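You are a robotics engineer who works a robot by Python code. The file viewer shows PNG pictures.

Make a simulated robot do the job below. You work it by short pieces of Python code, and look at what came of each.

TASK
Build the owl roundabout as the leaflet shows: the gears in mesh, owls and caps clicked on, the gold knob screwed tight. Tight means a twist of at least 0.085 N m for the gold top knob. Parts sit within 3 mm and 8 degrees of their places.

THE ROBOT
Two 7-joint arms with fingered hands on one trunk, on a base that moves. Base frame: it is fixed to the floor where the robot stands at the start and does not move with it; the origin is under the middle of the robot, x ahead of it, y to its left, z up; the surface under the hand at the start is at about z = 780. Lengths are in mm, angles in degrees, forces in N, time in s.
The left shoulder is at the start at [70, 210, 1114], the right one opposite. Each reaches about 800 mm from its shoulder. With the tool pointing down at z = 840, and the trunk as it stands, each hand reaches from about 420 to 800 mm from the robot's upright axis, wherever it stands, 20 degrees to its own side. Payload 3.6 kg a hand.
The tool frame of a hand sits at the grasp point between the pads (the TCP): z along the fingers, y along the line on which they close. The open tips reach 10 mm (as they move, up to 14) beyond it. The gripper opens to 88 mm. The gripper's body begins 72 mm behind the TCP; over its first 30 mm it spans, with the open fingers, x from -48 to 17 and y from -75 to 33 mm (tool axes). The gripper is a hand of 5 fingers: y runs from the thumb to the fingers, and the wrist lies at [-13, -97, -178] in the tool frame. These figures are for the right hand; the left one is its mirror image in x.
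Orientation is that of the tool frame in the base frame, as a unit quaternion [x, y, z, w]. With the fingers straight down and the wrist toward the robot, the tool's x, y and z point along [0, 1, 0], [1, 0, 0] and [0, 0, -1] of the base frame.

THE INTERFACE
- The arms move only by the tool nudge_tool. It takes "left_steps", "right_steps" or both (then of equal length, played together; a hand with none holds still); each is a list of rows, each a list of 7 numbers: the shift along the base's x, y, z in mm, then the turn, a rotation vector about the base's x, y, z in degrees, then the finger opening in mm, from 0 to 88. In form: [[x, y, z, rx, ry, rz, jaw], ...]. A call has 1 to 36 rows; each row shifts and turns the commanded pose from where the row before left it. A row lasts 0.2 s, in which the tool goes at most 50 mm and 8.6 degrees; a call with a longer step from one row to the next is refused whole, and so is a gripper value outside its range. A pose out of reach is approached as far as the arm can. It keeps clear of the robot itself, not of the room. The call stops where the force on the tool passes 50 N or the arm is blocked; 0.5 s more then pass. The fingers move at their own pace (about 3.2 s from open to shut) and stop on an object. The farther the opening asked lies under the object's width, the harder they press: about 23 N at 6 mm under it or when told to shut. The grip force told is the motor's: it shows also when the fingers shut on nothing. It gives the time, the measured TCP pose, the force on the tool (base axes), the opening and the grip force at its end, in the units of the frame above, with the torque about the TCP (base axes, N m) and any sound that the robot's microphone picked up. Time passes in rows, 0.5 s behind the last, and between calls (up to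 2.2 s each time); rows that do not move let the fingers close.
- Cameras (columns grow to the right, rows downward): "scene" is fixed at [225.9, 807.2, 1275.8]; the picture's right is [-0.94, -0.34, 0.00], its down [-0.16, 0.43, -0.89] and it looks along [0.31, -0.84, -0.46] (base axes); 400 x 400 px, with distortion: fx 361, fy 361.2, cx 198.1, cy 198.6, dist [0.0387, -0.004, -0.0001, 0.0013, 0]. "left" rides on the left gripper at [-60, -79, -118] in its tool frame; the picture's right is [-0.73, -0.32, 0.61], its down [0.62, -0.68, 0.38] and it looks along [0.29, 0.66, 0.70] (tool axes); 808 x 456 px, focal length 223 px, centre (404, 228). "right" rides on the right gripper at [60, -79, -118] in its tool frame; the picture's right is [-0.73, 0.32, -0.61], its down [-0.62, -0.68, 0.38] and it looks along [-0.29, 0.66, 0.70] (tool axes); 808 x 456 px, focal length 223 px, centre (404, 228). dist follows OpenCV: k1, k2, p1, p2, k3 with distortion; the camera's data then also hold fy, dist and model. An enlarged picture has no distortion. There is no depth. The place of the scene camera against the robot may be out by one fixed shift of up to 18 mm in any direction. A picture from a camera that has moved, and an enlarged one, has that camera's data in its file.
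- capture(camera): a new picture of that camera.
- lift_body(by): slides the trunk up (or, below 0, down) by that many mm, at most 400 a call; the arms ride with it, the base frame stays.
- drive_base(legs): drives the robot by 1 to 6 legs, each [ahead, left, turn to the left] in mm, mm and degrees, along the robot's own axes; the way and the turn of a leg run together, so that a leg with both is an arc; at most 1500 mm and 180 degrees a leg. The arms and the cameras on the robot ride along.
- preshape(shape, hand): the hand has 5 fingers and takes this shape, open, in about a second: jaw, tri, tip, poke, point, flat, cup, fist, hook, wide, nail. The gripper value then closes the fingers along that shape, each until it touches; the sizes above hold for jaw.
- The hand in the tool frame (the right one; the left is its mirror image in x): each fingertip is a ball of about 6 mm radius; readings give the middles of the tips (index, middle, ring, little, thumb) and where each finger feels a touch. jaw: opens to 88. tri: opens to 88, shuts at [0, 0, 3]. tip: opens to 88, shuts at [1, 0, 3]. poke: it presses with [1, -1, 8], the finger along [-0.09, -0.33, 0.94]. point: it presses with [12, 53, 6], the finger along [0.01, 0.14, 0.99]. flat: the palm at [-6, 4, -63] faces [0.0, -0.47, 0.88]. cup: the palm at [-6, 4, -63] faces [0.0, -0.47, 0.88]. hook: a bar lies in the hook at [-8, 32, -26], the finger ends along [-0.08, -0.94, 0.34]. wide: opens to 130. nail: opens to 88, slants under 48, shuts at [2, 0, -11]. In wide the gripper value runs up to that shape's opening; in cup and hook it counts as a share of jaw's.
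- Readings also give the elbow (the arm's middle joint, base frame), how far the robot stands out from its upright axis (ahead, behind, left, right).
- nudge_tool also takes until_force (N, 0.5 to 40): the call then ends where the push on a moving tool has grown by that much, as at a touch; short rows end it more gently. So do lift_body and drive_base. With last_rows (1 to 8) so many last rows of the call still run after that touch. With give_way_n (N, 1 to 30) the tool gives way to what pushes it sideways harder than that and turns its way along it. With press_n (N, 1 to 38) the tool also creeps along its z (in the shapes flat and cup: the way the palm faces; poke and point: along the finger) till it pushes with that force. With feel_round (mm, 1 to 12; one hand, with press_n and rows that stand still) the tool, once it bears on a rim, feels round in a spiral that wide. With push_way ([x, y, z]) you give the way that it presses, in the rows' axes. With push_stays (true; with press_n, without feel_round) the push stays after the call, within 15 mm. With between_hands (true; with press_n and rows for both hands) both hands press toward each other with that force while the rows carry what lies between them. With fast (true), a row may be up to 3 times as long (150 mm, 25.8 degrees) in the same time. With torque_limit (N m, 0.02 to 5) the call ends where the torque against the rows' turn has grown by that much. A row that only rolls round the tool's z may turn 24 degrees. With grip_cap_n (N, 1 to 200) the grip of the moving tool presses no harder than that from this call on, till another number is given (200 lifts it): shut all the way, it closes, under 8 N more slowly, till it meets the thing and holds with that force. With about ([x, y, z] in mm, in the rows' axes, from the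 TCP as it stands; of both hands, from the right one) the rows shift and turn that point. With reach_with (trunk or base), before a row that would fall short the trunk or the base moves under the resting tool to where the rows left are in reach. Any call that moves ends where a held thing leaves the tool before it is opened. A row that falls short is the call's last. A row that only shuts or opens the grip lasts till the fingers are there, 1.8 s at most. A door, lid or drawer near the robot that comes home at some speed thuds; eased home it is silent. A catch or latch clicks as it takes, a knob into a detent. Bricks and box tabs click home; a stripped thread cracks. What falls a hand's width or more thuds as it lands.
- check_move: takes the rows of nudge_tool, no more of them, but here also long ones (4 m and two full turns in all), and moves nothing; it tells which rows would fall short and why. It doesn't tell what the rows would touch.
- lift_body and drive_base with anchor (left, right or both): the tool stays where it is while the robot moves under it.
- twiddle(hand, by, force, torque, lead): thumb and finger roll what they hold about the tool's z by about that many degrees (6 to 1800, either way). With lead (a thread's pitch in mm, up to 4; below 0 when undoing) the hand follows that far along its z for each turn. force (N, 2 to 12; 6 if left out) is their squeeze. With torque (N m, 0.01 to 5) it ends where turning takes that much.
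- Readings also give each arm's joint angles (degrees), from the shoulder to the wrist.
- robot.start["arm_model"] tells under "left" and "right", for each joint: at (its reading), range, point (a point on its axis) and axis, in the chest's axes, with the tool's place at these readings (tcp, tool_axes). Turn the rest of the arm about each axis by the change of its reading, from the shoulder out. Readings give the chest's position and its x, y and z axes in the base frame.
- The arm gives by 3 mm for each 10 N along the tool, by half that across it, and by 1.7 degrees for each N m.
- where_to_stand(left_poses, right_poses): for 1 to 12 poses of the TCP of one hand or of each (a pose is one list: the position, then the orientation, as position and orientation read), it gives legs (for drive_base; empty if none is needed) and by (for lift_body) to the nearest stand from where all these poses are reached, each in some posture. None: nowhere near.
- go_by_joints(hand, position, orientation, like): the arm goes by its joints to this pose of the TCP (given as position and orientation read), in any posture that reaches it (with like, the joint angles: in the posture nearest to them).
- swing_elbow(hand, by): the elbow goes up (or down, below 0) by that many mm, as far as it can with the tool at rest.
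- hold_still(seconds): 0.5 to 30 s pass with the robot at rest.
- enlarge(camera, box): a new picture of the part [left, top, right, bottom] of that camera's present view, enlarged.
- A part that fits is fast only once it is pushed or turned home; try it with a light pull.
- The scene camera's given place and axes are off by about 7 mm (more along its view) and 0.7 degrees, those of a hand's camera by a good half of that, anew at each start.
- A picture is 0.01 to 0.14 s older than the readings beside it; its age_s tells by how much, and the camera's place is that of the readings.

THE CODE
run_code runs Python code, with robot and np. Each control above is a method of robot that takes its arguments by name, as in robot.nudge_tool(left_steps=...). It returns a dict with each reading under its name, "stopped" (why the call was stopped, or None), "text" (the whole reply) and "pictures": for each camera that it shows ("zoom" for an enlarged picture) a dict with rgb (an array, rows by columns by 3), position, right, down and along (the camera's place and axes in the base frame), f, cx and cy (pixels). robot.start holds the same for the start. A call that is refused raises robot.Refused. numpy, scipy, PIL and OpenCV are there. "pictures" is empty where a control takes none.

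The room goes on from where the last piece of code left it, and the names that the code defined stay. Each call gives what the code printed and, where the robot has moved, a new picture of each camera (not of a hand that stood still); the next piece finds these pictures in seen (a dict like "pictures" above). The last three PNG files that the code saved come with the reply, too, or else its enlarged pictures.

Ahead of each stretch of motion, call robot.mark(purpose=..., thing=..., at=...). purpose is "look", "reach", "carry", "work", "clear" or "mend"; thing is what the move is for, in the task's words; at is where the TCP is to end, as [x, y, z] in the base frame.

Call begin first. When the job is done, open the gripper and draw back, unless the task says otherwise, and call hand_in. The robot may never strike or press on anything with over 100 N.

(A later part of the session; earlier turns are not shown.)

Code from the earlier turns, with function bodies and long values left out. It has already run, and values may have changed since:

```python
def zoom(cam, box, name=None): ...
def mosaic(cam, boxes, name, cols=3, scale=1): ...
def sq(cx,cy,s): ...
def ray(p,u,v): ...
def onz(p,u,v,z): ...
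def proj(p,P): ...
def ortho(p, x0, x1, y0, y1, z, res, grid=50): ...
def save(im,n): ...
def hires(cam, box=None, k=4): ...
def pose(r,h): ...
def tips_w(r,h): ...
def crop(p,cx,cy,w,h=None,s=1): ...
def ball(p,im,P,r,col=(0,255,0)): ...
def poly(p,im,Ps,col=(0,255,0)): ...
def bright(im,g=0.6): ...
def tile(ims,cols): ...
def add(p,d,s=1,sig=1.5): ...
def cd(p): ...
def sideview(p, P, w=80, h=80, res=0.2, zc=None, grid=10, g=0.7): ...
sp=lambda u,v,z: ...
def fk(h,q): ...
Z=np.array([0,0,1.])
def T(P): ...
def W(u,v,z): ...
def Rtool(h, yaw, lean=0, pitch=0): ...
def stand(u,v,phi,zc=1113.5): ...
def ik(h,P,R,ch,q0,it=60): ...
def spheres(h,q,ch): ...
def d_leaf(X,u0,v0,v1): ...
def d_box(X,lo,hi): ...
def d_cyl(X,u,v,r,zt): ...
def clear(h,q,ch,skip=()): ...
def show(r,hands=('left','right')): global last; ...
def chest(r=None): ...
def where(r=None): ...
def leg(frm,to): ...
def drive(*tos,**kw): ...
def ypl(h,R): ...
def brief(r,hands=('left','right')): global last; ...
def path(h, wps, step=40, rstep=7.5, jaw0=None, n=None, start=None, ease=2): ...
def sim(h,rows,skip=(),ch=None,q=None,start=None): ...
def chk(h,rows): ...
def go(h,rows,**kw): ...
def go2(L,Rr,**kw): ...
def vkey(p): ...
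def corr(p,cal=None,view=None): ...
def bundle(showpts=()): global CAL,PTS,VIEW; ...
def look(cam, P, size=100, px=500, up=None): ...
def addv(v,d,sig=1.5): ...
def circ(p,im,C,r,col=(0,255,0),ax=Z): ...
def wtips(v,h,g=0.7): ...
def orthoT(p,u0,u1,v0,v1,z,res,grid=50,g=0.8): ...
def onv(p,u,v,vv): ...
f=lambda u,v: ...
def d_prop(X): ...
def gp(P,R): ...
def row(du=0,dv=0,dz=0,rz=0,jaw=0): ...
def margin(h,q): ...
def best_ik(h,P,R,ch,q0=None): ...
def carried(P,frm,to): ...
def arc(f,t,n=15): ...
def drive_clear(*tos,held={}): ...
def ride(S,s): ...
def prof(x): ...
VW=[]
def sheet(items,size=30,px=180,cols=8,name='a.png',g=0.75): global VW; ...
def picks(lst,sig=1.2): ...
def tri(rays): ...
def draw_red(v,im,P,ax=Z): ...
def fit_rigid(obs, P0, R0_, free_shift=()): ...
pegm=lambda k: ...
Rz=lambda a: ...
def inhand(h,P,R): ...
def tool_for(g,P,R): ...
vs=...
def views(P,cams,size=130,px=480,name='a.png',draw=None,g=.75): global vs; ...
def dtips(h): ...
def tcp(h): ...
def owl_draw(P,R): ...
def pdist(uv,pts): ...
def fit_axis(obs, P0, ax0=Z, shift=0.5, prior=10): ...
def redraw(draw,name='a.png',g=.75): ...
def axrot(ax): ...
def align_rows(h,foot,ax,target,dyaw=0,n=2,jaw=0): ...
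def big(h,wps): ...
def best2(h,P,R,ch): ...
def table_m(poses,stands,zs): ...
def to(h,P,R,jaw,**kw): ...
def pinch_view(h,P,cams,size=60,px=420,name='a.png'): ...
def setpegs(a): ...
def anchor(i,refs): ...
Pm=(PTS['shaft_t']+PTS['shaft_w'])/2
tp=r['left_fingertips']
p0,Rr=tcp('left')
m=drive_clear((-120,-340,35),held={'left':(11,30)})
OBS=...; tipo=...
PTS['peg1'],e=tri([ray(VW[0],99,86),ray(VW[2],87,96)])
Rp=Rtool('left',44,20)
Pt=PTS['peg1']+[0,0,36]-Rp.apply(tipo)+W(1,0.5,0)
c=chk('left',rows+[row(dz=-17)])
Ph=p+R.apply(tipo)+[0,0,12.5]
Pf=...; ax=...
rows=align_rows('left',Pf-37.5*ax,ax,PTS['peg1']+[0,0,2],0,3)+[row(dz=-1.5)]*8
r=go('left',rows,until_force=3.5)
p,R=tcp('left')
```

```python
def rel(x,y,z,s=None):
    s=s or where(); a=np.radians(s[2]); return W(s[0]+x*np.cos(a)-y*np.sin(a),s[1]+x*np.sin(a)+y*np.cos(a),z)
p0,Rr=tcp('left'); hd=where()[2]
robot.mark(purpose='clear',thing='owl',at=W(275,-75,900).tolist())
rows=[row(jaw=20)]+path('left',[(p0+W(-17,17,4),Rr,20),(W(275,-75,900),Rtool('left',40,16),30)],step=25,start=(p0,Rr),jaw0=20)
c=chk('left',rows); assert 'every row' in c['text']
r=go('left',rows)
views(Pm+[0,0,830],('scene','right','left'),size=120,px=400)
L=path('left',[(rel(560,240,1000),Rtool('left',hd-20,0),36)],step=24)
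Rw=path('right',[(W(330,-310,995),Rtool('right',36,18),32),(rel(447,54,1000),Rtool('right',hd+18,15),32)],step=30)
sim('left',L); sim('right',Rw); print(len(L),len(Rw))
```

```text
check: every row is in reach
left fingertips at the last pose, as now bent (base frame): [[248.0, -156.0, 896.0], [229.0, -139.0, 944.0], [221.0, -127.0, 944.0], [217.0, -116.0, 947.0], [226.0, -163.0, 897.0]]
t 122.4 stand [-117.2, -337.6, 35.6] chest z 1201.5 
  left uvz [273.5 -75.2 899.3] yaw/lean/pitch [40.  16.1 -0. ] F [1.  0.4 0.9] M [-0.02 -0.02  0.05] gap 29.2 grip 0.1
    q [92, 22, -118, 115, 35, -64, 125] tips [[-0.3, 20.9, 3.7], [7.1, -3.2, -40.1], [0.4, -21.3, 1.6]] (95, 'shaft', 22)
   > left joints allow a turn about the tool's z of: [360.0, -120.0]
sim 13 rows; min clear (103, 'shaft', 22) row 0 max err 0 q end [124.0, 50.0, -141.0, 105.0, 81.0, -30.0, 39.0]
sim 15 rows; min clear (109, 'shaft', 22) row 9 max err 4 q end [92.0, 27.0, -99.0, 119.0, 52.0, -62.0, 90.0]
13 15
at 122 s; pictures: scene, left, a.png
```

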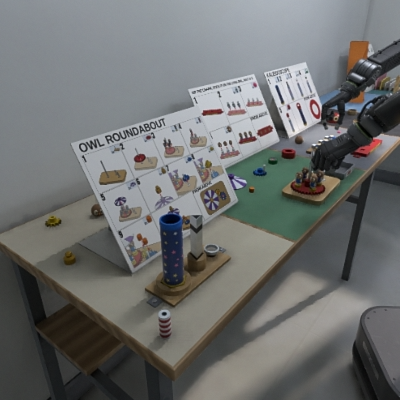

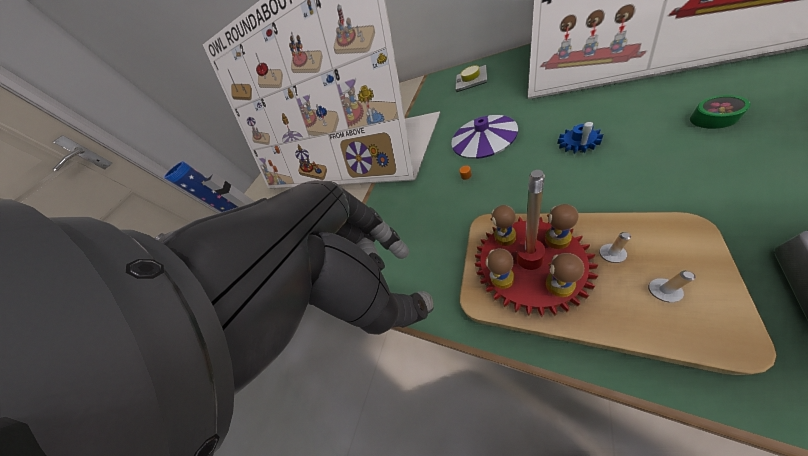

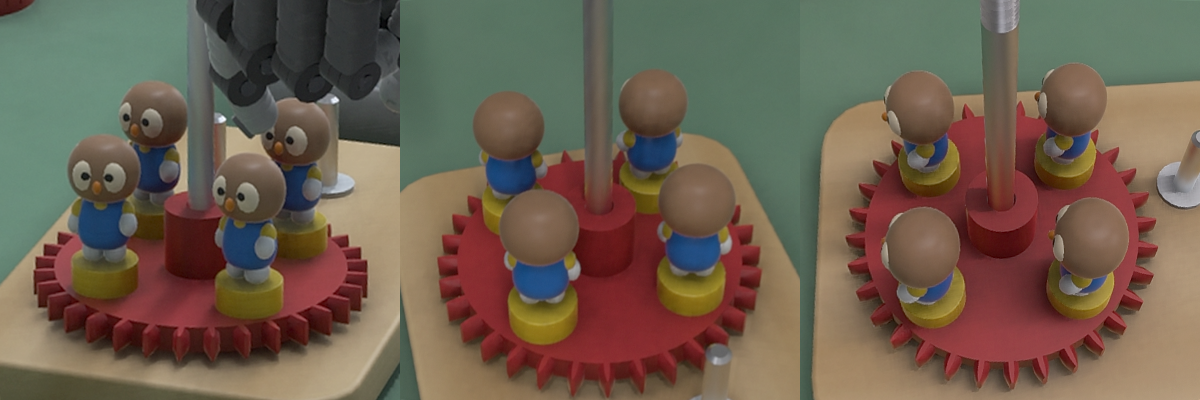

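```python
robot.mark(purpose='reach',thing='striped sleeve',at=(PTS['sleeve_t']-[0,0,6]).tolist())
L=path('left',[(rel(560,240,1005),Rtool('left',hd-20,0),36)],step=24)
Rw=path('right',[(rel(440,-189,1000),Rtool('right',hd-5,15),32)],n=len(L))
sim('left',L); sim('right',Rw); c=robot.check_move(left_steps=L,right_steps=Rw); print(c['text'][:200]); assert 'every row' in c['text']
r=go2(L,Rw)
m=drive_clear((-180,470,30))
if m>=25:
    r=drive((-180,470,30))
    sheet([('right','sleeve_t'),('scene','sleeve_t')],px=240)
```

```text
sim 13 rows; min clear (103, 'shaft', 22) row 0 max err 0 q end [125.0, 50.0, -140.0, 105.0, 82.0, -31.0, 38.0]
sim 13 rows; min clear (142, 'shaft', 22) row 12 max err 0 q end [97.0, 72.0, -105.0, 137.0, 50.0, -60.0, 87.0]
every row is in reach
left fingertips at the last pose, as now bent (base frame): [[268.0, 112.0, 1001.0], [245.0, 120.0, 1045.0], [242.0, 134.0, 1051.0], [242.0, 144.0, 1057.0], [226.0, 113.0, 1003.0
t 126.1 stand [-117.2, -337.6, 35.6] chest z 1203.2 
  left uvz [ 199.6  181.6 1004.8] yaw/lean/pitch [15.8  0.1 -0.2] F [ 0.3  0.8 -0.8] M [ 0.03  0.05 -0.04] gap 34.7 grip 0.2
    q [113, 56, -123, 105, 77, -41, 37] tips [[-0.3, 24.3, 3.7], [7.1, -3.2, -40.1], [-0.1, -23.9, 2.1]] (208, 'prism', 22)
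  right uvz [ 352.1 -234.5  999.3] yaw/lean/pitch [30.7 15.2 -0.1] F [-0.2 -0.5 -0.2] M [-0.01 -0.01 -0.02] gap 31.3 grip 0.0
    q [95, 72, -104, 137, 50, -60, 87] tips [[0.4, 22.4, 3.3], [-7.3, -2.7, -40.0], [-0.3, -22.8, 2.9]] (142, 'shaft', 22)
   > left joints allow a turn about the tool's z of: [90.0, -110.0]
   > right joints allow a turn about the tool's z of: [120.0, -40.0]
drive clear left (142, 'tube', 'tips') tcp ends [ 187.  953. 1007.]
drive clear right (55, 'tube', 'tips') tcp ends [ 297.  524. 1001.]
legs [[384.8, 713.1, -5.6]]
t 130.7 stand [-163.8, 459.8, 28.5] chest z 1202.8 
  left uvz [ 213.5  937.5 1005. ] yaw/lean/pitch [ 9.1  0.2 -0.1] F [ 0.4 -0.2  0.2] M [ 0.01 -0.03  0.05] gap 34.7 grip 0.0
    q [113, 56, -123, 105, 77, -41, 37] tips [[-0.3, 24.3, 3.7], [7.1, -3.2, -40.1], [-0.1, -23.9, 2.1]] (448, 'table', 23)
  right uvz [316.3 506.9 998.4] yaw/lean/pitch [24.1 15.   0. ] F [0.2 0.9 0.7] M [-0.01 -0.01  0.02] gap 31.3 grip 0.0
    q [95, 72, -104, 137, 50, -60, 87] tips [[0.4, 22.4, 3.3], [-7.3, -2.7, -40.0], [-0.3, -22.8, 2.9]] (90, 'tube', 22)
at 131 s; pictures: scene, right, left, a.png
```

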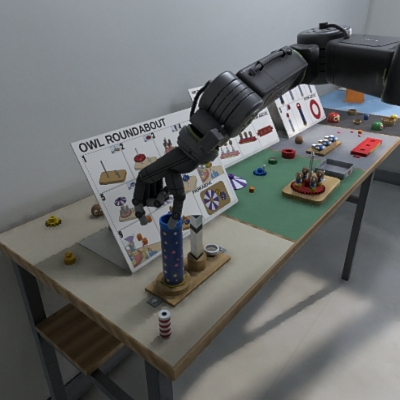

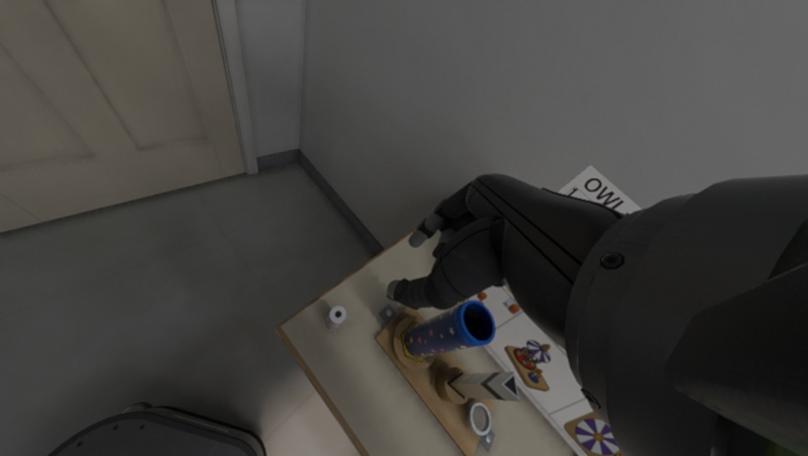

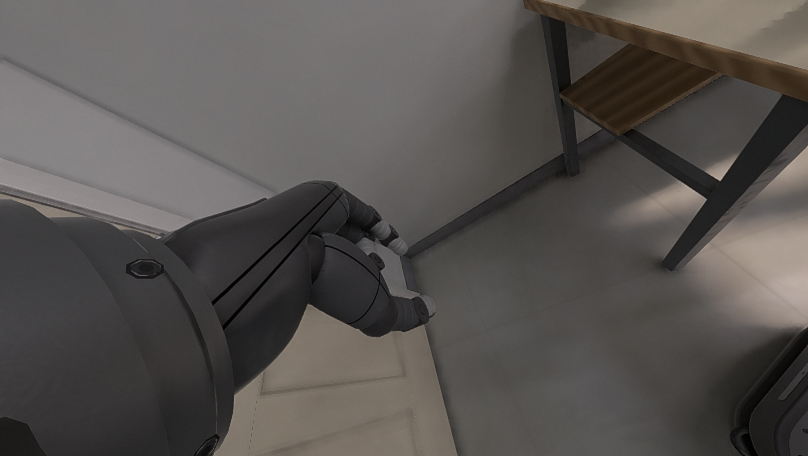

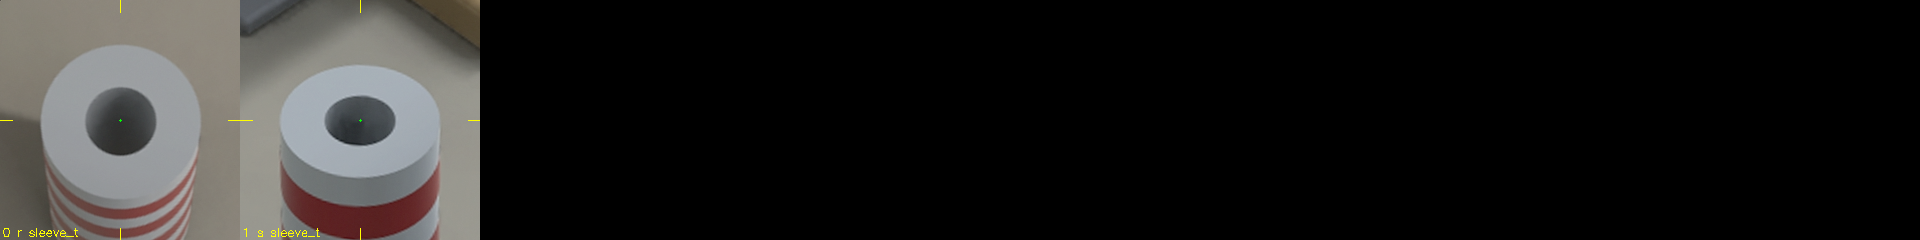

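```python
cl=corr(dict(seen['left'],cam='left')); print('front leg',T(onz(cl,663,263,0)),T(onz(cl,671,271,0)),'back leg',T(onz(cl,570,176,0)),'skirting',T(onz(cl,480,222,0)))
PS=PTS['sleeve_t']-[0,0,9]; RS=Rtool('right',18,15); Pt=PS-RS.apply([0,-1.3,3.5]); print(T(PS))
rows=path('right',[(Pt+[0,0,60],RS,34),(Pt,RS,34)],step=24,start=tcp('right'),ease=3)
sim('right',rows); c=chk('right',rows); assert 'every row' in c['text']
r=go('right',rows)
def grip_view(h,P,cams,top,rad,size=70,px=420,name='a.png'):
    p,R=tcp(h); print('target in tool',R.inv().apply(P-p))
    idx=(0,1,4) if last[h+'_shape']=='tri' else (0,4)
    views(P,cams,size=size,px=px,name=name,draw=lambda v,im:([ball(v,im,p+R.apply(last[h+'_fingertips'][i]),5.7) for i in idx],circ(v,im,top,rad,(255,0,0))))
grip_view('right',PS,('right','scene'),PTS['sleeve_t'],10)
```

```text
front leg [335.85 538.02   0.  ] [305.15 538.59   0.  ] back leg [816.06 546.19   0.  ] skirting [ 841.28 1007.83    0.  ]
[298.5  522.1  822.24]
sim 10 rows; min clear (35, 'tube', 22) row 5 max err 0 q end [70.0, 58.0, -112.0, 124.0, 13.0, -57.0, 114.0]
check: every row is in reach
right fingertips at the last pose, as now bent (base frame): [[469.0, 404.0, 823.0], [444.0, 386.0, 862.0], [442.0, 371.0, 866.0], [440.0, 360.0, 868.0], [424.0, 404.0, 823.0]]
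t 133.4 stand [-163.8, 459.8, 28.5] chest z 1202.3 
  right uvz [299.8 521.7 825.7] yaw/lean/pitch [17.9 15.   0.1] F [ 0.6 -0.1  0.3] M [-0.    0.01  0.  ] gap 32.7 grip 0.0
    q [69, 58, -111, 124, 13, -58, 113] tips [[0.1, 23.2, 2.9], [-7.3, -2.7, -40.0], [-0.3, -22.8, 2.9]] (38, 'tube', 22)
   > right joints allow a turn about the tool's z of: [80.0, -350.0]
target in tool [-0.53 -1.54  3.57]
at 133 s; pictures: scene, right, a.png
```

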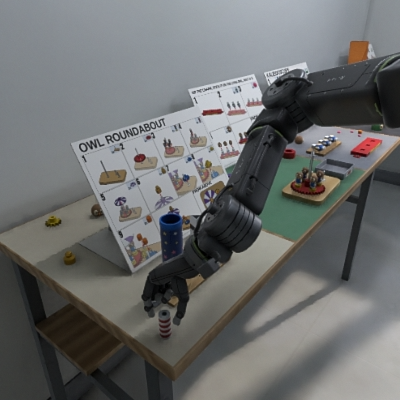

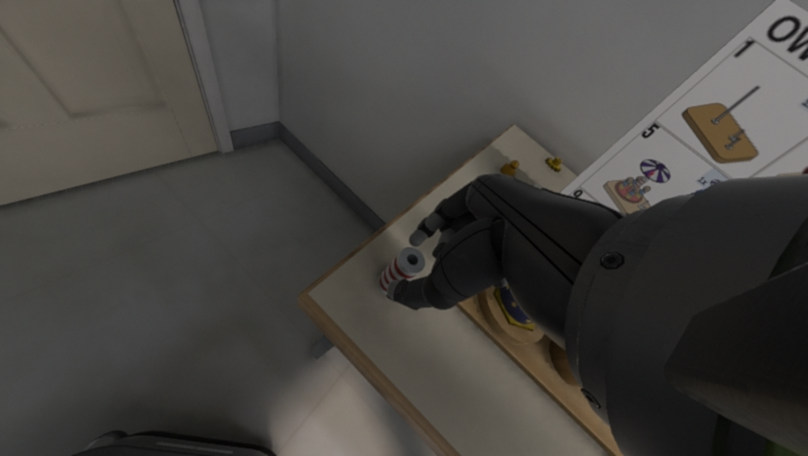

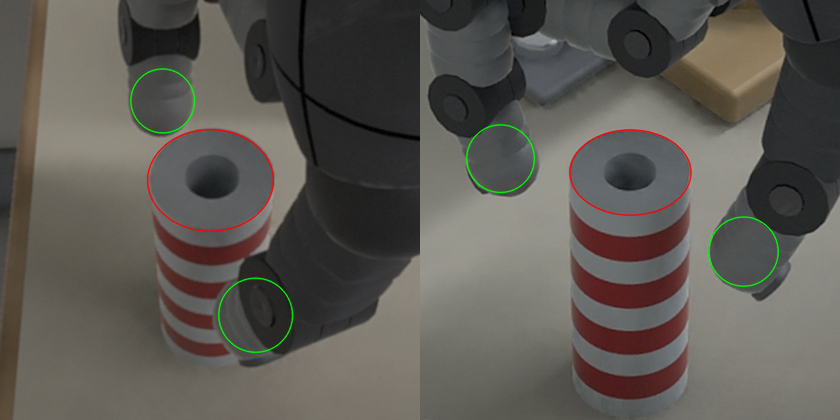

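```python
r=go('right',[row(0.1,-0.5,0,jaw=34),row(),row()],grip_cap_n=5)
tp=r['right_fingertips']; assert 25<tp[0][1]-tp[4][1]<34
robot.mark(purpose='carry',thing='striped sleeve',at=(Pm+[0,0,875]).tolist())
p0,Rr=tcp('right'); rows=path('right',[(p0+[0,0,195],Rr,0)],step=30,start=(p0,Rr)); sim('right',rows); c=chk('right',rows); assert 'every row' in c['text']
r=go('right',rows); assert not r['stopped']
p,R=tcp('right'); Ph=p+R.apply([0,-1.3,3.5])+[0,0,9]
def cyl_draw(P,ax,spec):
    def f(v,im):
        for dz,rr in spec: circ(v,im,P+dz*ax,rr,ax=ax)
    return f
views(Ph-[0,0,20],('right','scene'),size=90,px=400,draw=cyl_draw(Ph,Z,[(0,10),(-51,10)]),name='b.png')
robot.mark(purpose='reach',thing='gold knob',at=W(614,506,793).tolist())
m=drive_clear((-10,400,-8),held={'right':(11,48)})
if m>=25:
    r=drive((-10,400,-8))
    PK=PTS['knobball'].copy(); PK[2]=780
    views(PK+[0,0,12],('left','scene'),size=60,px=420,draw=cyl_draw(PK,Z,[(0,12),(14,12)]))
```

```text
t 135.2 stand [-163.8, 459.8, 28.5] chest z 1202.3 
  right uvz [299.1 521.4 825.3] yaw/lean/pitch [17.9 15.   0.1] F [-0.6 -0.3 -0.1] M [ 0.01 -0.02  0.  ] gap 17.2 grip 5.0
    q [69, 58, -111, 124, 13, -58, 113] tips [[-0.2, 13.7, 3.2], [-6.4, -3.0, -46.1], [0.1, -13.3, 2.0]] (36, 'tube', 22)
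   > left_mean force: [-0.28, 0.03, -0.08]
   > right_mean force: [0.1, 0.12, -0.31]
   > right_touch: [[-0.5, 10.7, 2.5], -, -, -, [1.1, -8.6, 3.3]]
   > right joints allow a turn about the tool's z of: [80.0, -350.0]
sim 8 rows; min clear (35, 'tube', 22) row 1 max err 0 q end [95.0, 67.0, -99.0, 140.0, 51.0, -71.0, 97.0]
check: every row is in reach
right fingertips at the last pose, as now bent (base frame): [[461.0, 403.0, 1018.0], [443.0, 384.0, 1063.0], [440.0, 369.0, 1065.0], [439.0, 359.0, 1068.0], [434.0, 403.0, 1019.0]]
t 137.3 stand [-163.8, 459.8, 28.5] chest z 1204.8 
  right uvz [ 301.8  521.1 1020.4] yaw/lean/pitch [17.9 15.   0.1] F [ 0.7  0.  -0.2] M [ 0.07 -0.01  0.01] gap 17.2 grip 4.7
    q [96, 67, -100, 140, 50, -71, 98] tips [[-0.2, 13.7, 3.2], [-7.0, -2.4, -48.1], [0.1, -13.3, 2.0]] (119, 'tube', 22)
   > right_touch: [[-0.8, 10.6, 2.6], -, -, -, [1.7, -7.8, 2.4]]
   > right joints allow a turn about the tool's z of: [110.0, -210.0]
drive clear left (78, 'owlleaf', 22) tcp ends [ 577.  555. 1007.]
drive clear right (32, 'tube', 'held') tcp ends [ 396.  169. 1023.]
legs [[143.1, -87.7, -36.5]]
t 139.9 stand [-8.4, 401.5, -8.6] chest z 1203.5 
  left uvz [ 581.3  549.6 1004.5] yaw/lean/pitch [-28.2   0.2  -0.2] F [ 0.2  0.3 -0.1] M [ 0.03 -0.02 -0.01] gap 34.7 grip 0.0
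    q [113, 56, -123, 105, 76, -41, 37] tips [[-0.3, 24.3, 3.7], [7.1, -3.2, -40.1], [-0.1, -23.9, 2.1]] (74, 'owlleaf', 22)
  right uvz [ 399.2  165.5 1019.3] yaw/lean/pitch [-19.4  15.1   0.1] F [-0.6 -0.2 -0.5] M [ 0.03 -0.01  0.02] gap 17.2 grip 5.1
    q [96, 67, -100, 140, 50, -70, 97] tips [[-0.2, 13.7, 3.2], [-7.0, -2.4, -48.1], [0.1, -13.3, 2.0]] (165, 'owlleaf', 22)
   > right_touch: [[-1.4, 11.3, 3.1], -, -, -, [1.5, -7.8, 2.3]]
at 140 s; pictures: scene, right, left, b.png, a.png
```

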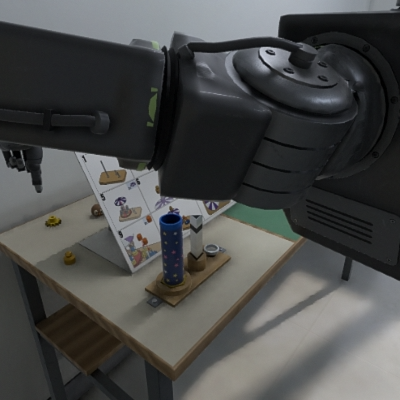

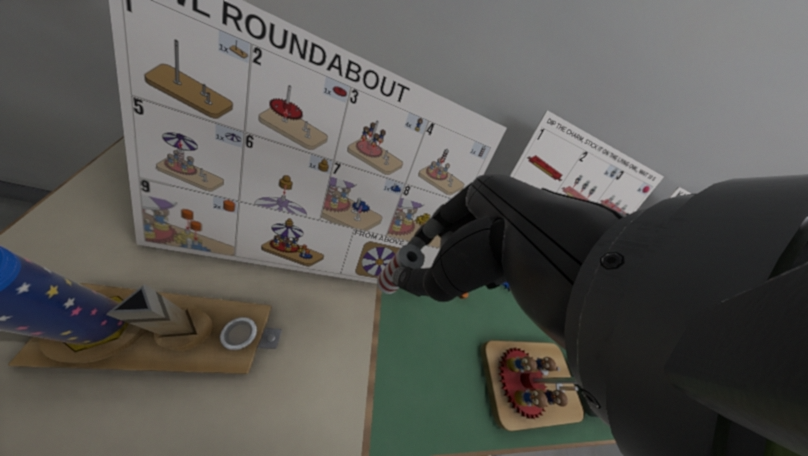

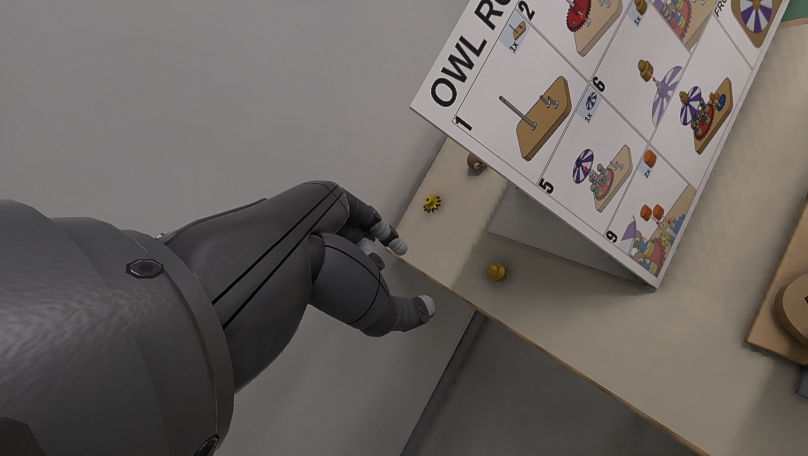

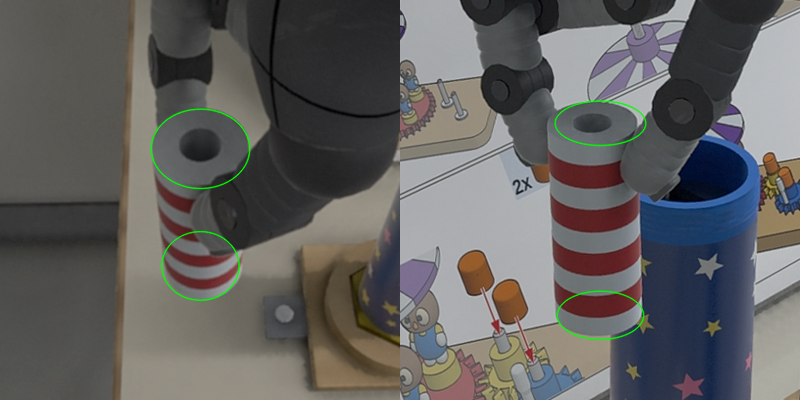

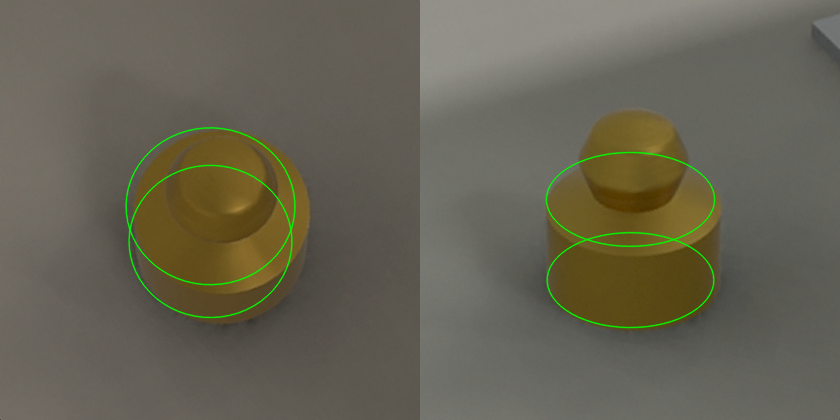

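```python
Pk,e=tri([ray(vs[0],222,209),ray(vs[1],213.5,207)]); print(T(Pk),e)
sheet([('left','yellow')],name='b.png')
PK=np.array([*Pk[:2],788.3]); RK=Rtool('left',-35,0); Pt=PK-RK.apply([0,-1,3.3])
rows=path('left',[(Pt+W(0,5,70),RK,38),(Pt+[0,0,1],RK,38)],step=26,start=tcp('left'),ease=3)
sim('left',rows); c=chk('left',rows); assert 'every row' in c['text']
r=go('left',rows)
grip_view('left',PK,('left','scene'),Pk,12.5)
```

```text
[614.18 503.41 791.92] [0.5543959311539719, 0.5543959311537927]
sim 11 rows; min clear (32, 'owlleaf', 23) row 10 max err 0 q end [82.0, 36.0, -124.0, 75.0, 65.0, -17.0, 38.0]
check: every row is in reach
left fingertips at the last pose, as now bent (base frame): [[756.0, 270.0, 789.0], [745.0, 296.0, 833.0], [754.0, 307.0, 839.0], [762.0, 313.0, 845.0], [727.0, 308.0, 791.0]]
t 142.7 stand [-8.4, 401.5, -8.6] chest z 1205.5 
  left uvz [615.7 504.2 792.5] yaw/lean/pitch [-35.1   0.   -0.1] F [-0.1  0.3 -0.8] M [-0.02  0.03  0.01] gap 36.0 grip 0.0
    q [82, 36, -123, 75, 65, -17, 38] tips [[-0.3, 24.3, 3.7], [7.1, -3.2, -40.1], [-0.3, -25.7, 1.7]] (36, 'owlleaf', 23)
   > right_touch: [[-0.3, 10.6, 3.3], -, -, -, [-0.3, -8.4, 3.0]]
   > left joints allow a turn about the tool's z of: [0.0, -120.0]
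target in tool [-0.88 -0.61  3.91]
at 143 s; pictures: scene, left, b.png, a.png
```

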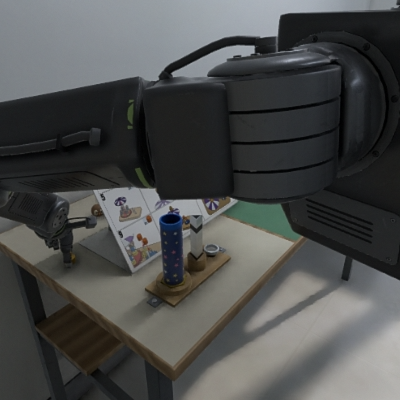

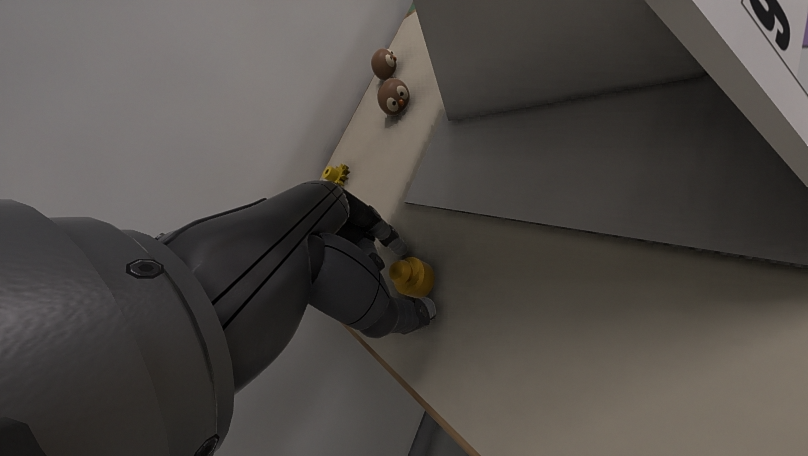

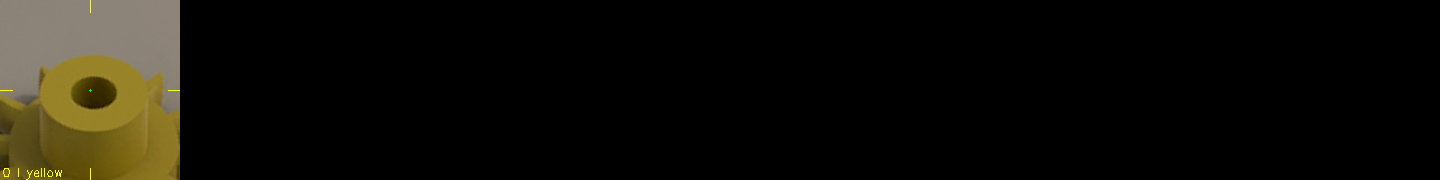

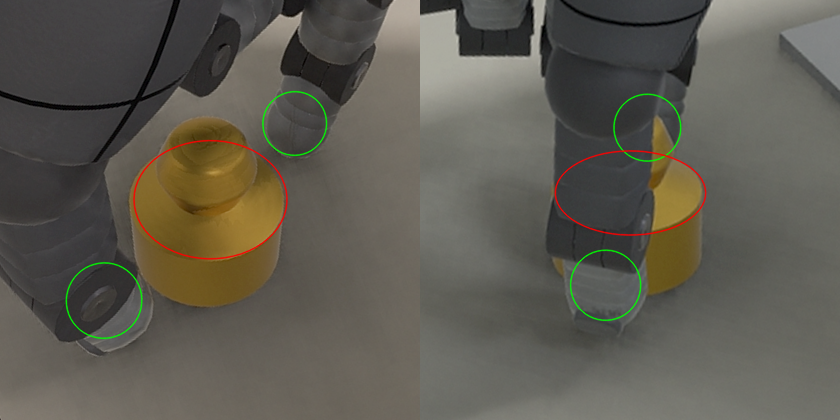

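```python
picks([(94,92)],1.5)
r=go('left',[row(-0.2,-0.4,-0.8,jaw=38),row(),row()],grip_cap_n=5)
tp=r['left_fingertips']; assert 28<tp[0][1]-tp[4][1]<39
robot.mark(purpose='carry',thing='gold knob',at=(Pm+[0,0,930]).tolist())
p0,Rr=tcp('left'); rows=path('left',[(p0+W(-3,6,60),Rr,0),(W(520,500,1010),Rr,0)],step=30,start=(p0,Rr)); sim('left',rows); c=chk('left',rows); assert 'every row' in c['text']
r=go('left',rows)
table_m([('right',(337,-147,975),10,15),('right',(337,-147,875),10,15),('right',(567,-68,808),15,0),('right',(337,-147,950),15,0),('left',(337,-147,930),0,0),('left',(337,-147,930),-30,0),('left',(337,-147,930),-70,0)],[(-135,-130,20),(-120,-200,12),(-110,-180,15),(-100,-150,5)],[1203,1150])
```

```text
t 144.7 stand [-8.4, 401.5, -8.6] chest z 1205.5 
  left uvz [616.5 504.4 790.4] yaw/lean/pitch [-35.1   0.   -0.1] F [-0.3 -0.7 -0.3] M [ 0.03 -0.01 -0.01] gap 21.6 grip 5.0
    q [82, 36, -123, 75, 65, -17, 38] tips [[0.1, 14.9, 2.8], [7.9, -3.1, -46.0], [0.3, -18.3, 1.3]] (36, 'owlleaf', 23)
   > left_mean force: [0.13, -0.1, -0.26]
   > left_touch: [[1.0, 11.6, 3.5], -, -, -, [-0.8, -13.2, 2.0]]
   > right_mean force: [0.02, 0.03, -0.33]
   > right_touch: [[-1.2, 9.7, 3.5], -, -, -, [0.3, -9.3, 3.2]]
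   > left joints allow a turn about the tool's z of: [0.0, -120.0]
sim 10 rows; min clear (27, 'owlleaf', 22) row 6 max err 0 q end [113.0, 55.0, -122.0, 117.0, 70.0, -43.0, 45.0]
check: every row is in reach
left fingertips at the last pose, as now bent (base frame): [[658.0, 303.0, 1008.0], [652.0, 321.0, 1057.0], [662.0, 332.0, 1062.0], [668.0, 338.0, 1067.0], [638.0, 329.0, 1009.0]]
t 147.2 stand [-8.4, 401.5, -8.6] chest z 1202.1 
  left uvz [ 519.8  500.5 1011.6] yaw/lean/pitch [-35.1  -0.   -0.3] F [0.8 0.4 0.1] M [-0.02  0.02 -0.03] gap 21.6 grip 4.9
    q [111, 57, -118, 118, 70, -46, 44] tips [[0.1, 14.9, 2.8], [7.2, -2.8, -48.9], [0.3, -18.3, 1.3]] (63, 'owlleaf', 22)
   > left_touch: [[1.2, 10.9, 3.5], -, -, -, [-0.7, -13.4, 1.9]]
   > right_touch: [[-1.2, 10.4, 2.8], -, -, -, [1.6, -9.2, 3.7]]
   > left joints allow a turn about the tool's z of: [100.0, -120.0]
1203 (-135, -130, 20) [6, 15, 40, 9, 14, 24, 26]
1203 (-120, -200, 12) [17, 22, -99, 17, 22, 33, 40]
1203 (-110, -180, 15) [10, 18, 31, 14, 21, 33, 41]
1203 (-100, -150, 5) [13, 21, 19, 17, 19, 26, 35]
1150 (-135, -130, 20) [5, 9, 38, 7, 14, 24, 27]
1150 (-120, -200, 12) [15, 19, 23, 18, 23, 30, 40]
1150 (-110, -180, 15) [9, 13, 35, 12, 24, 32, 42]
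1150 (-100, -150, 5) [12, 16, 25, 15, 21, 24, 33]
at 147 s; pictures: scene, left
```

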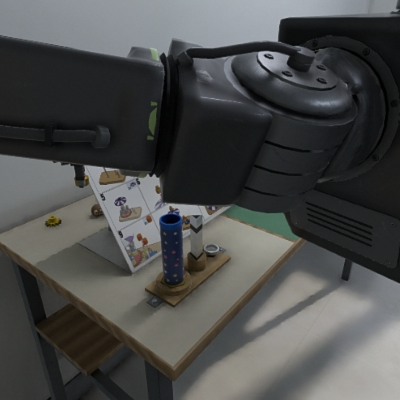

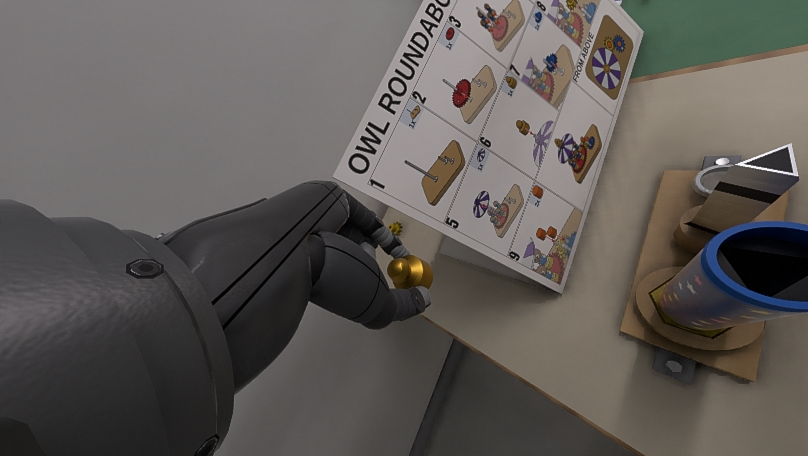

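```python
robot.mark(purpose='carry',thing='striped sleeve',at=(Pm+[0,0,875]).tolist())
m=drive_clear((-108,-175,14),held={'right':(11,48),'left':(13,12)}); assert m>=25
r=drive((-108,-175,14))
Rp=Rtool('right',15,15); tipo=np.array([0,0.3,3]); Pt=Pm+[0,0,929+51-9]-Rp.apply(tipo)
rows=path('right',[(Pt+[0,0,18],Rp,0),(Pt,Rp,0)],step=22,start=tcp('right'))
sim('right',rows+[row(dz=-25)]*4); c=chk('right',rows+[row(dz=-25)]*4); assert 'every row' in c['text']
r=go('right',rows); p,R=tcp('right'); Ph=p+R.apply(tipo)+[0,0,9]
views(Ph-[0,0,33],('right','scene','left'),size=90,px=480,draw=lambda v,im:(cyl_draw(Ph,Z,[(0,10),(-51,10)])(v,im),circ(v,im,PTS['shaft_t'],3,(0,255,255))))
```

```text
drive clear left (67, 'owlleaf', 22) tcp ends [ 340.  117. 1014.]
drive clear right (55, 'shaft', 'held') tcp ends [ 355. -238. 1023.]
legs [[-127.5, -574.9, 22.6]]
t 150.8 stand [-101.0, -179.6, 13.9] chest z 1201.6 
  left uvz [ 349.3  112.  1013.9] yaw/lean/pitch [-12.6   0.1  -0.1] F [-0.3 -0.2 -1.1] M [ 0.   -0.04  0.02] gap 21.6 grip 4.4
    q [111, 57, -118, 118, 70, -46, 44] tips [[0.1, 14.9, 2.8], [7.2, -2.8, -48.9], [0.3, -18.3, 1.3]] (197, 'owlleaf', 22)
  right uvz [ 363.6 -243.7 1020.5] yaw/lean/pitch [ 2.8 15.1  0.1] F [ 0.1  0.3 -0.4] M [-0.   -0.02  0.  ] gap 16.5 grip 5.5
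    q [96, 67, -100, 140, 51, -71, 97] tips [[-0.2, 13.7, 3.2], [-7.0, -2.4, -48.1], [-1.1, -13.3, 1.4]] (169, 'shaft', 24)
   > left_touch: [[0.7, 11.4, 2.9], -, -, -, [-1.8, -12.9, 2.6]]
   > right_touch: [[-1.4, 10.2, 3.8], -, -, -, [0.5, -9.1, 3.7]]
sim 13 rows; min clear (2, 'shaft', 22) row 12 max err 0 q end [77.0, 45.0, -109.0, 126.0, 23.0, -62.0, 107.0]
check: every row is in reach
right fingertips at the last pose, as now bent (base frame): [[290.0, -245.0, 871.0], [273.0, -264.0, 919.0], [270.0, -279.0, 921.0], [268.0, -290.0, 923.0], [263.0, -244.0, 872.0]]
t 153.1 stand [-100.9, -179.5, 13.9] chest z 1203.2 
  right uvz [ 337.5 -147.9  973.3] yaw/lean/pitch [14.8 15.   0.1] F [ 0.3 -0.1 -0.4] M [-0.04 -0.    0.01] gap 16.2 grip 5.2
    q [89, 48, -102, 135, 41, -70, 102] tips [[-0.2, 13.7, 3.2], [-7.0, -2.4, -48.1], [-1.1, -13.3, 1.4]] (84, 'shaft', 22)
   > left_touch: [[1.0, 11.3, 2.8], -, -, -, [-0.1, -13.2, 2.7]]
   > right_touch: [[-1.4, 9.5, 2.9], -, -, -, [0.6, -9.1, 2.8]]
   > right joints allow a turn about the tool's z of: [130.0, -50.0]
at 153 s; pictures: scene, right, left, a.png
```

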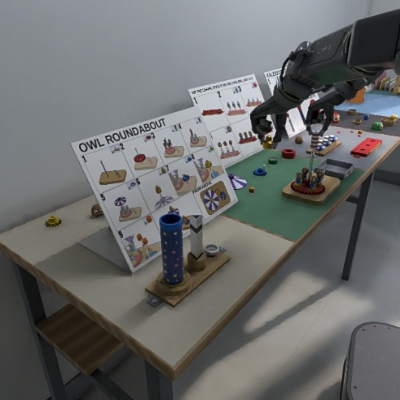

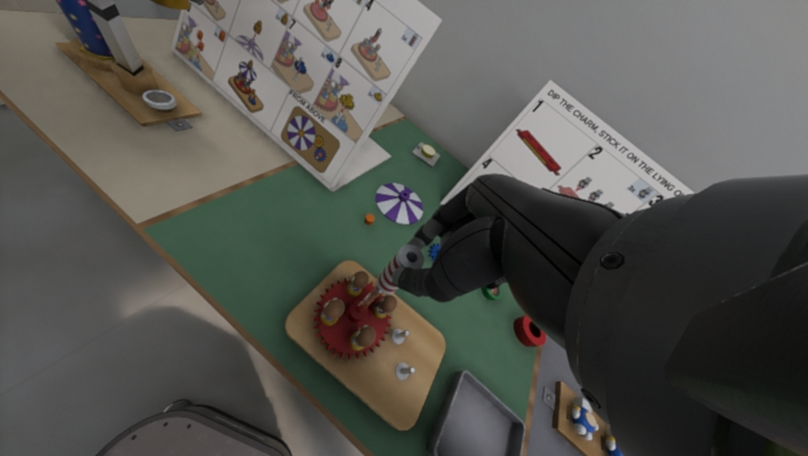

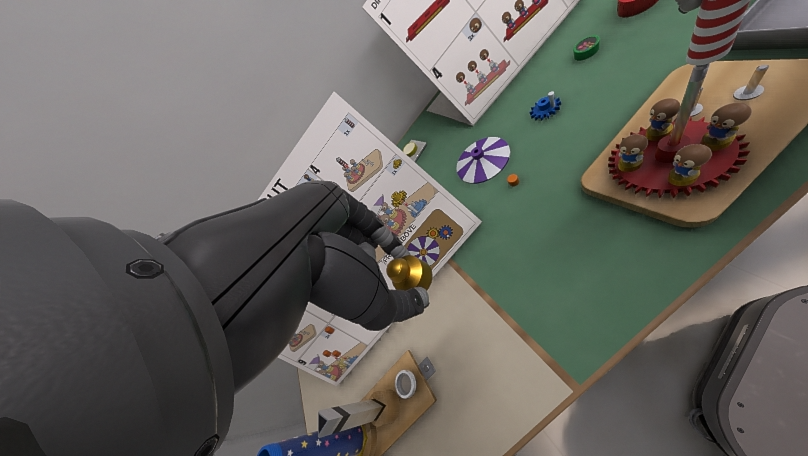

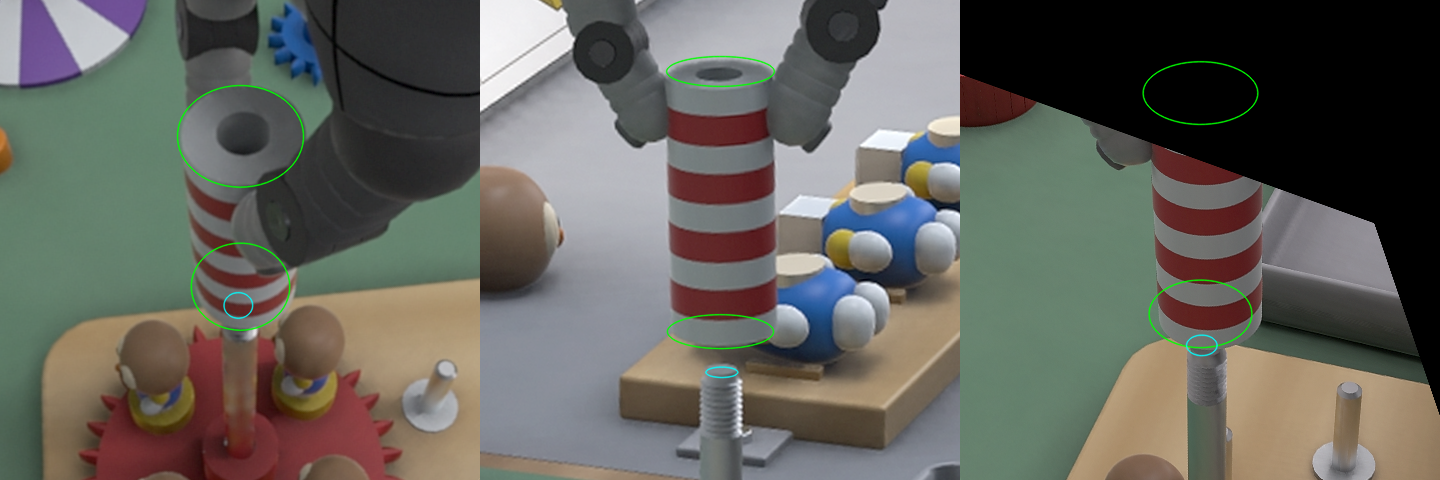

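```python
anchor(1,[(PTS['shaft_t'],(241,370))]); anchor(2,[(PTS['shaft_t'],(246.5,347))]); anchor(0,[(PTS['piny_t'],(447,370))])
Pf,ax=fit_axis([(0,'pt',0,0,[(243,134)]),(0,'circ',-51,10,[(245,330),(196,288),(294,288)]),(1,'pt',0,0,[(240,74)]),(1,'circ',-51,10,[(191,329),(296,329),(244,346)]),(2,'circ',-51,10,[(198,316),(302,316),(250,351)])],Ph)
print('foot',T(Pf-51*ax),'mast',T(PTS['shaft_t']))
rows=align_rows('right',Pf-51*ax,ax,PTS['shaft_t']+[0,0,2],0,2)+[row(dz=-3)]*2+[row(dz=-5)]*16+[row(dz=-3)]*2+[row(dz=-1.5)]*4
r=go('right',rows,until_force=2.5)
p,R=tcp('right'); print('foot z',(p+R.apply(tipo))[2]-42)
views(Pm+[0,0,870],('scene','left'),size=130,px=400,draw=cyl_draw(Pm+[0,0,880],Z,[(0,10),(-51,10)]))
```

```text
view 1 shift px [-0.34 -1.79]
view 2 shift px [5.18 2.18]
view 0 shift px [ 1.17 -1.9 ]
fit rms 0.43 shifts [-0.02 -0.14 -0.04 -0.01  0.17  0.1 ] P [ 338.3  -147.66  979.13] tilt uv [0.51 0.6 ]
foot [ 337.85 -148.19  928.14] mast [ 337.86 -146.89  920.91]
t 159.0 stand [-100.9, -179.5, 13.9] chest z 1202.8 STOPPED: stopped in row 26 (right hand): the force on the tool changed by as much as was asked; the commanded pose now lies on the row's line, as far along as the tool got
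  right uvz [ 337.1 -146.1  873. ] yaw/lean/pitch [15.1 15.8 -0.4] F [ 0.7 -0.6 -0.1] M [-0.02  0.02 -0.01] gap 16.6 grip 5.2
    q [76, 46, -109, 127, 22, -62, 107] tips [[-0.2, 13.7, 3.2], [-7.0, -2.4, -48.1], [-1.1, -13.3, 1.4]] (-1, 'shaft', 22)
   > left_touch: [[-0.6, 10.6, 2.7], -, -, -, [-1.2, -12.9, 1.3]]
   > right_touch: [[-0.5, 9.8, 3.1], -, -, -, [1.3, -9.0, 2.4]]
   > right joints allow a turn about the tool's z of: [80.0, -360.0]
   > stopped in row 26 (right hand): the force on the tool changed by as much as was asked; the commanded pose now lies on the row's line, as far along as the tool got
foot z 827.7900903522776
at 159 s; pictures: scene, right, a.png
```

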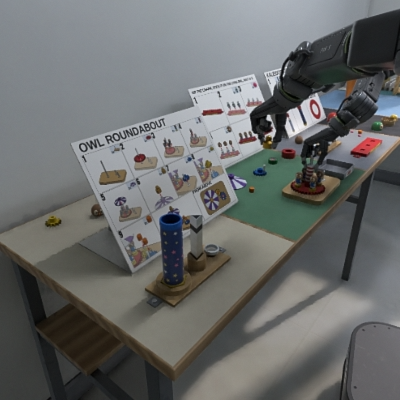

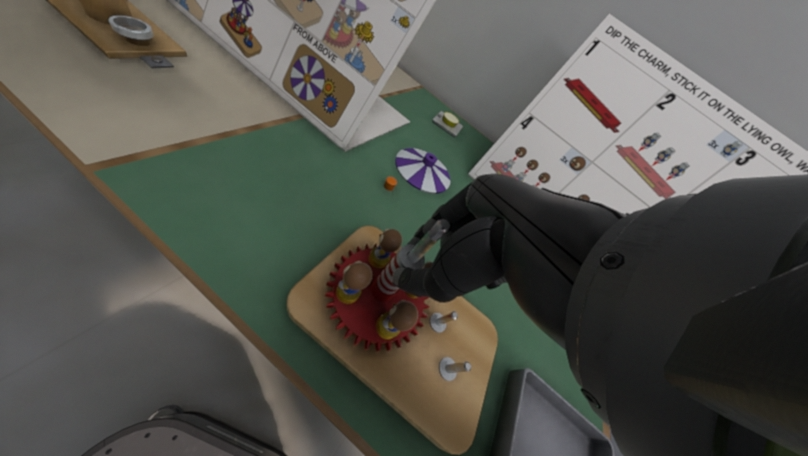

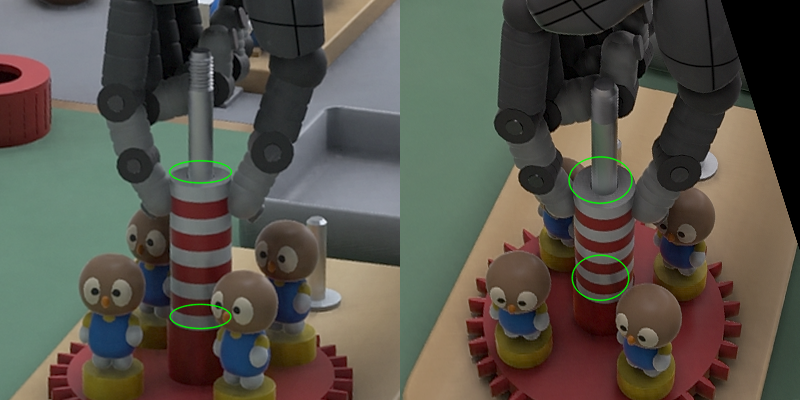

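```python
p0,Rr=tcp('right')
robot.mark(purpose='clear',thing='striped sleeve',at=(p0+W(2,-6,68)).tolist())
r=go('right',[row(jaw=34),row(0,-1,8,jaw=34),row(1,-2,18,jaw=34),row(1,-3,22,jaw=34),row(0,0,20,jaw=34)])
PCn=PTS['canopy']-[0,0,5.3]; RCn=Rtool('right',12,0); Pt=PCn-RCn.apply([0,-0.5,3]); print(T(PCn))
robot.mark(purpose='reach',thing='canopy',at=Pt.tolist())
rows=path('right',[(W(450,-115,930),Rtool('right',13,8),36),(Pt+[0,0,45],RCn,36),(Pt+[0,0,1],RCn,36)],step=26,start=tcp('right'),ease=3)
sim('right',rows); c=chk('right',rows); assert 'every row' in c['text']
r=go('right',rows)
grip_view('right',PCn,('right','scene','left'),PTS['canopy'],11)
```

```text
t 161.6 stand [-100.9, -179.5, 13.9] chest z 1203.7 
  right uvz [ 341.1 -152.1  940.1] yaw/lean/pitch [15.2 15.7 -0.5] F [-0.2  0.8  0.6] M [-0.03  0.    0.04] gap 34.3 grip 0.1
    q [84, 49, -105, 133, 34, -66, 103] tips [[-0.2, 23.1, 3.2], [-6.8, -3.2, -40.3], [0.8, -23.4, 2.4]] (56, 'shaft', 22)
   > left_touch: [[-0.2, 10.9, 4.1], -, -, -, [-0.4, -12.6, 1.6]]
   > right joints allow a turn about the tool's z of: [120.0, -60.0]
[566.4  -68.28 805.59]
sim 16 rows; min clear (52, 'shaft', 24) row 2 max err 0 q end [74.0, 7.0, -108.0, 46.0, 54.0, -43.0, 67.0]
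check: every row is in reach
right fingertips at the last pose, as now bent (base frame): [[539.0, -243.0, 807.0], [513.0, -247.0, 850.0], [508.0, -261.0, 857.0], [506.0, -270.0, 862.0], [494.0, -238.0, 807.0]]
t 166.1 stand [-100.9, -179.5, 13.9] chest z 1202.2 
  right uvz [565.5 -69.6 810.6] yaw/lean/pitch [12.2  0.  -0.3] F [0.3 0.1 0.1] M [ 0.01  0.04 -0.02] gap 36.1 grip 0.0
    q [74, 8, -106, 50, 51, -44, 69] tips [[-0.3, 23.8, 3.4], [-6.8, -3.2, -40.3], [-0.1, -23.9, 2.0]] (60, 'table', 22)
   > left_touch: [[-0.2, 11.9, 2.7], -, -, -, [-1.4, -13.1, 1.5]]
   > right joints allow a turn about the tool's z of: [30.0, -20.0]
target in tool [1.05 1.   4.61]
at 166 s; pictures: scene, right, a.png
```

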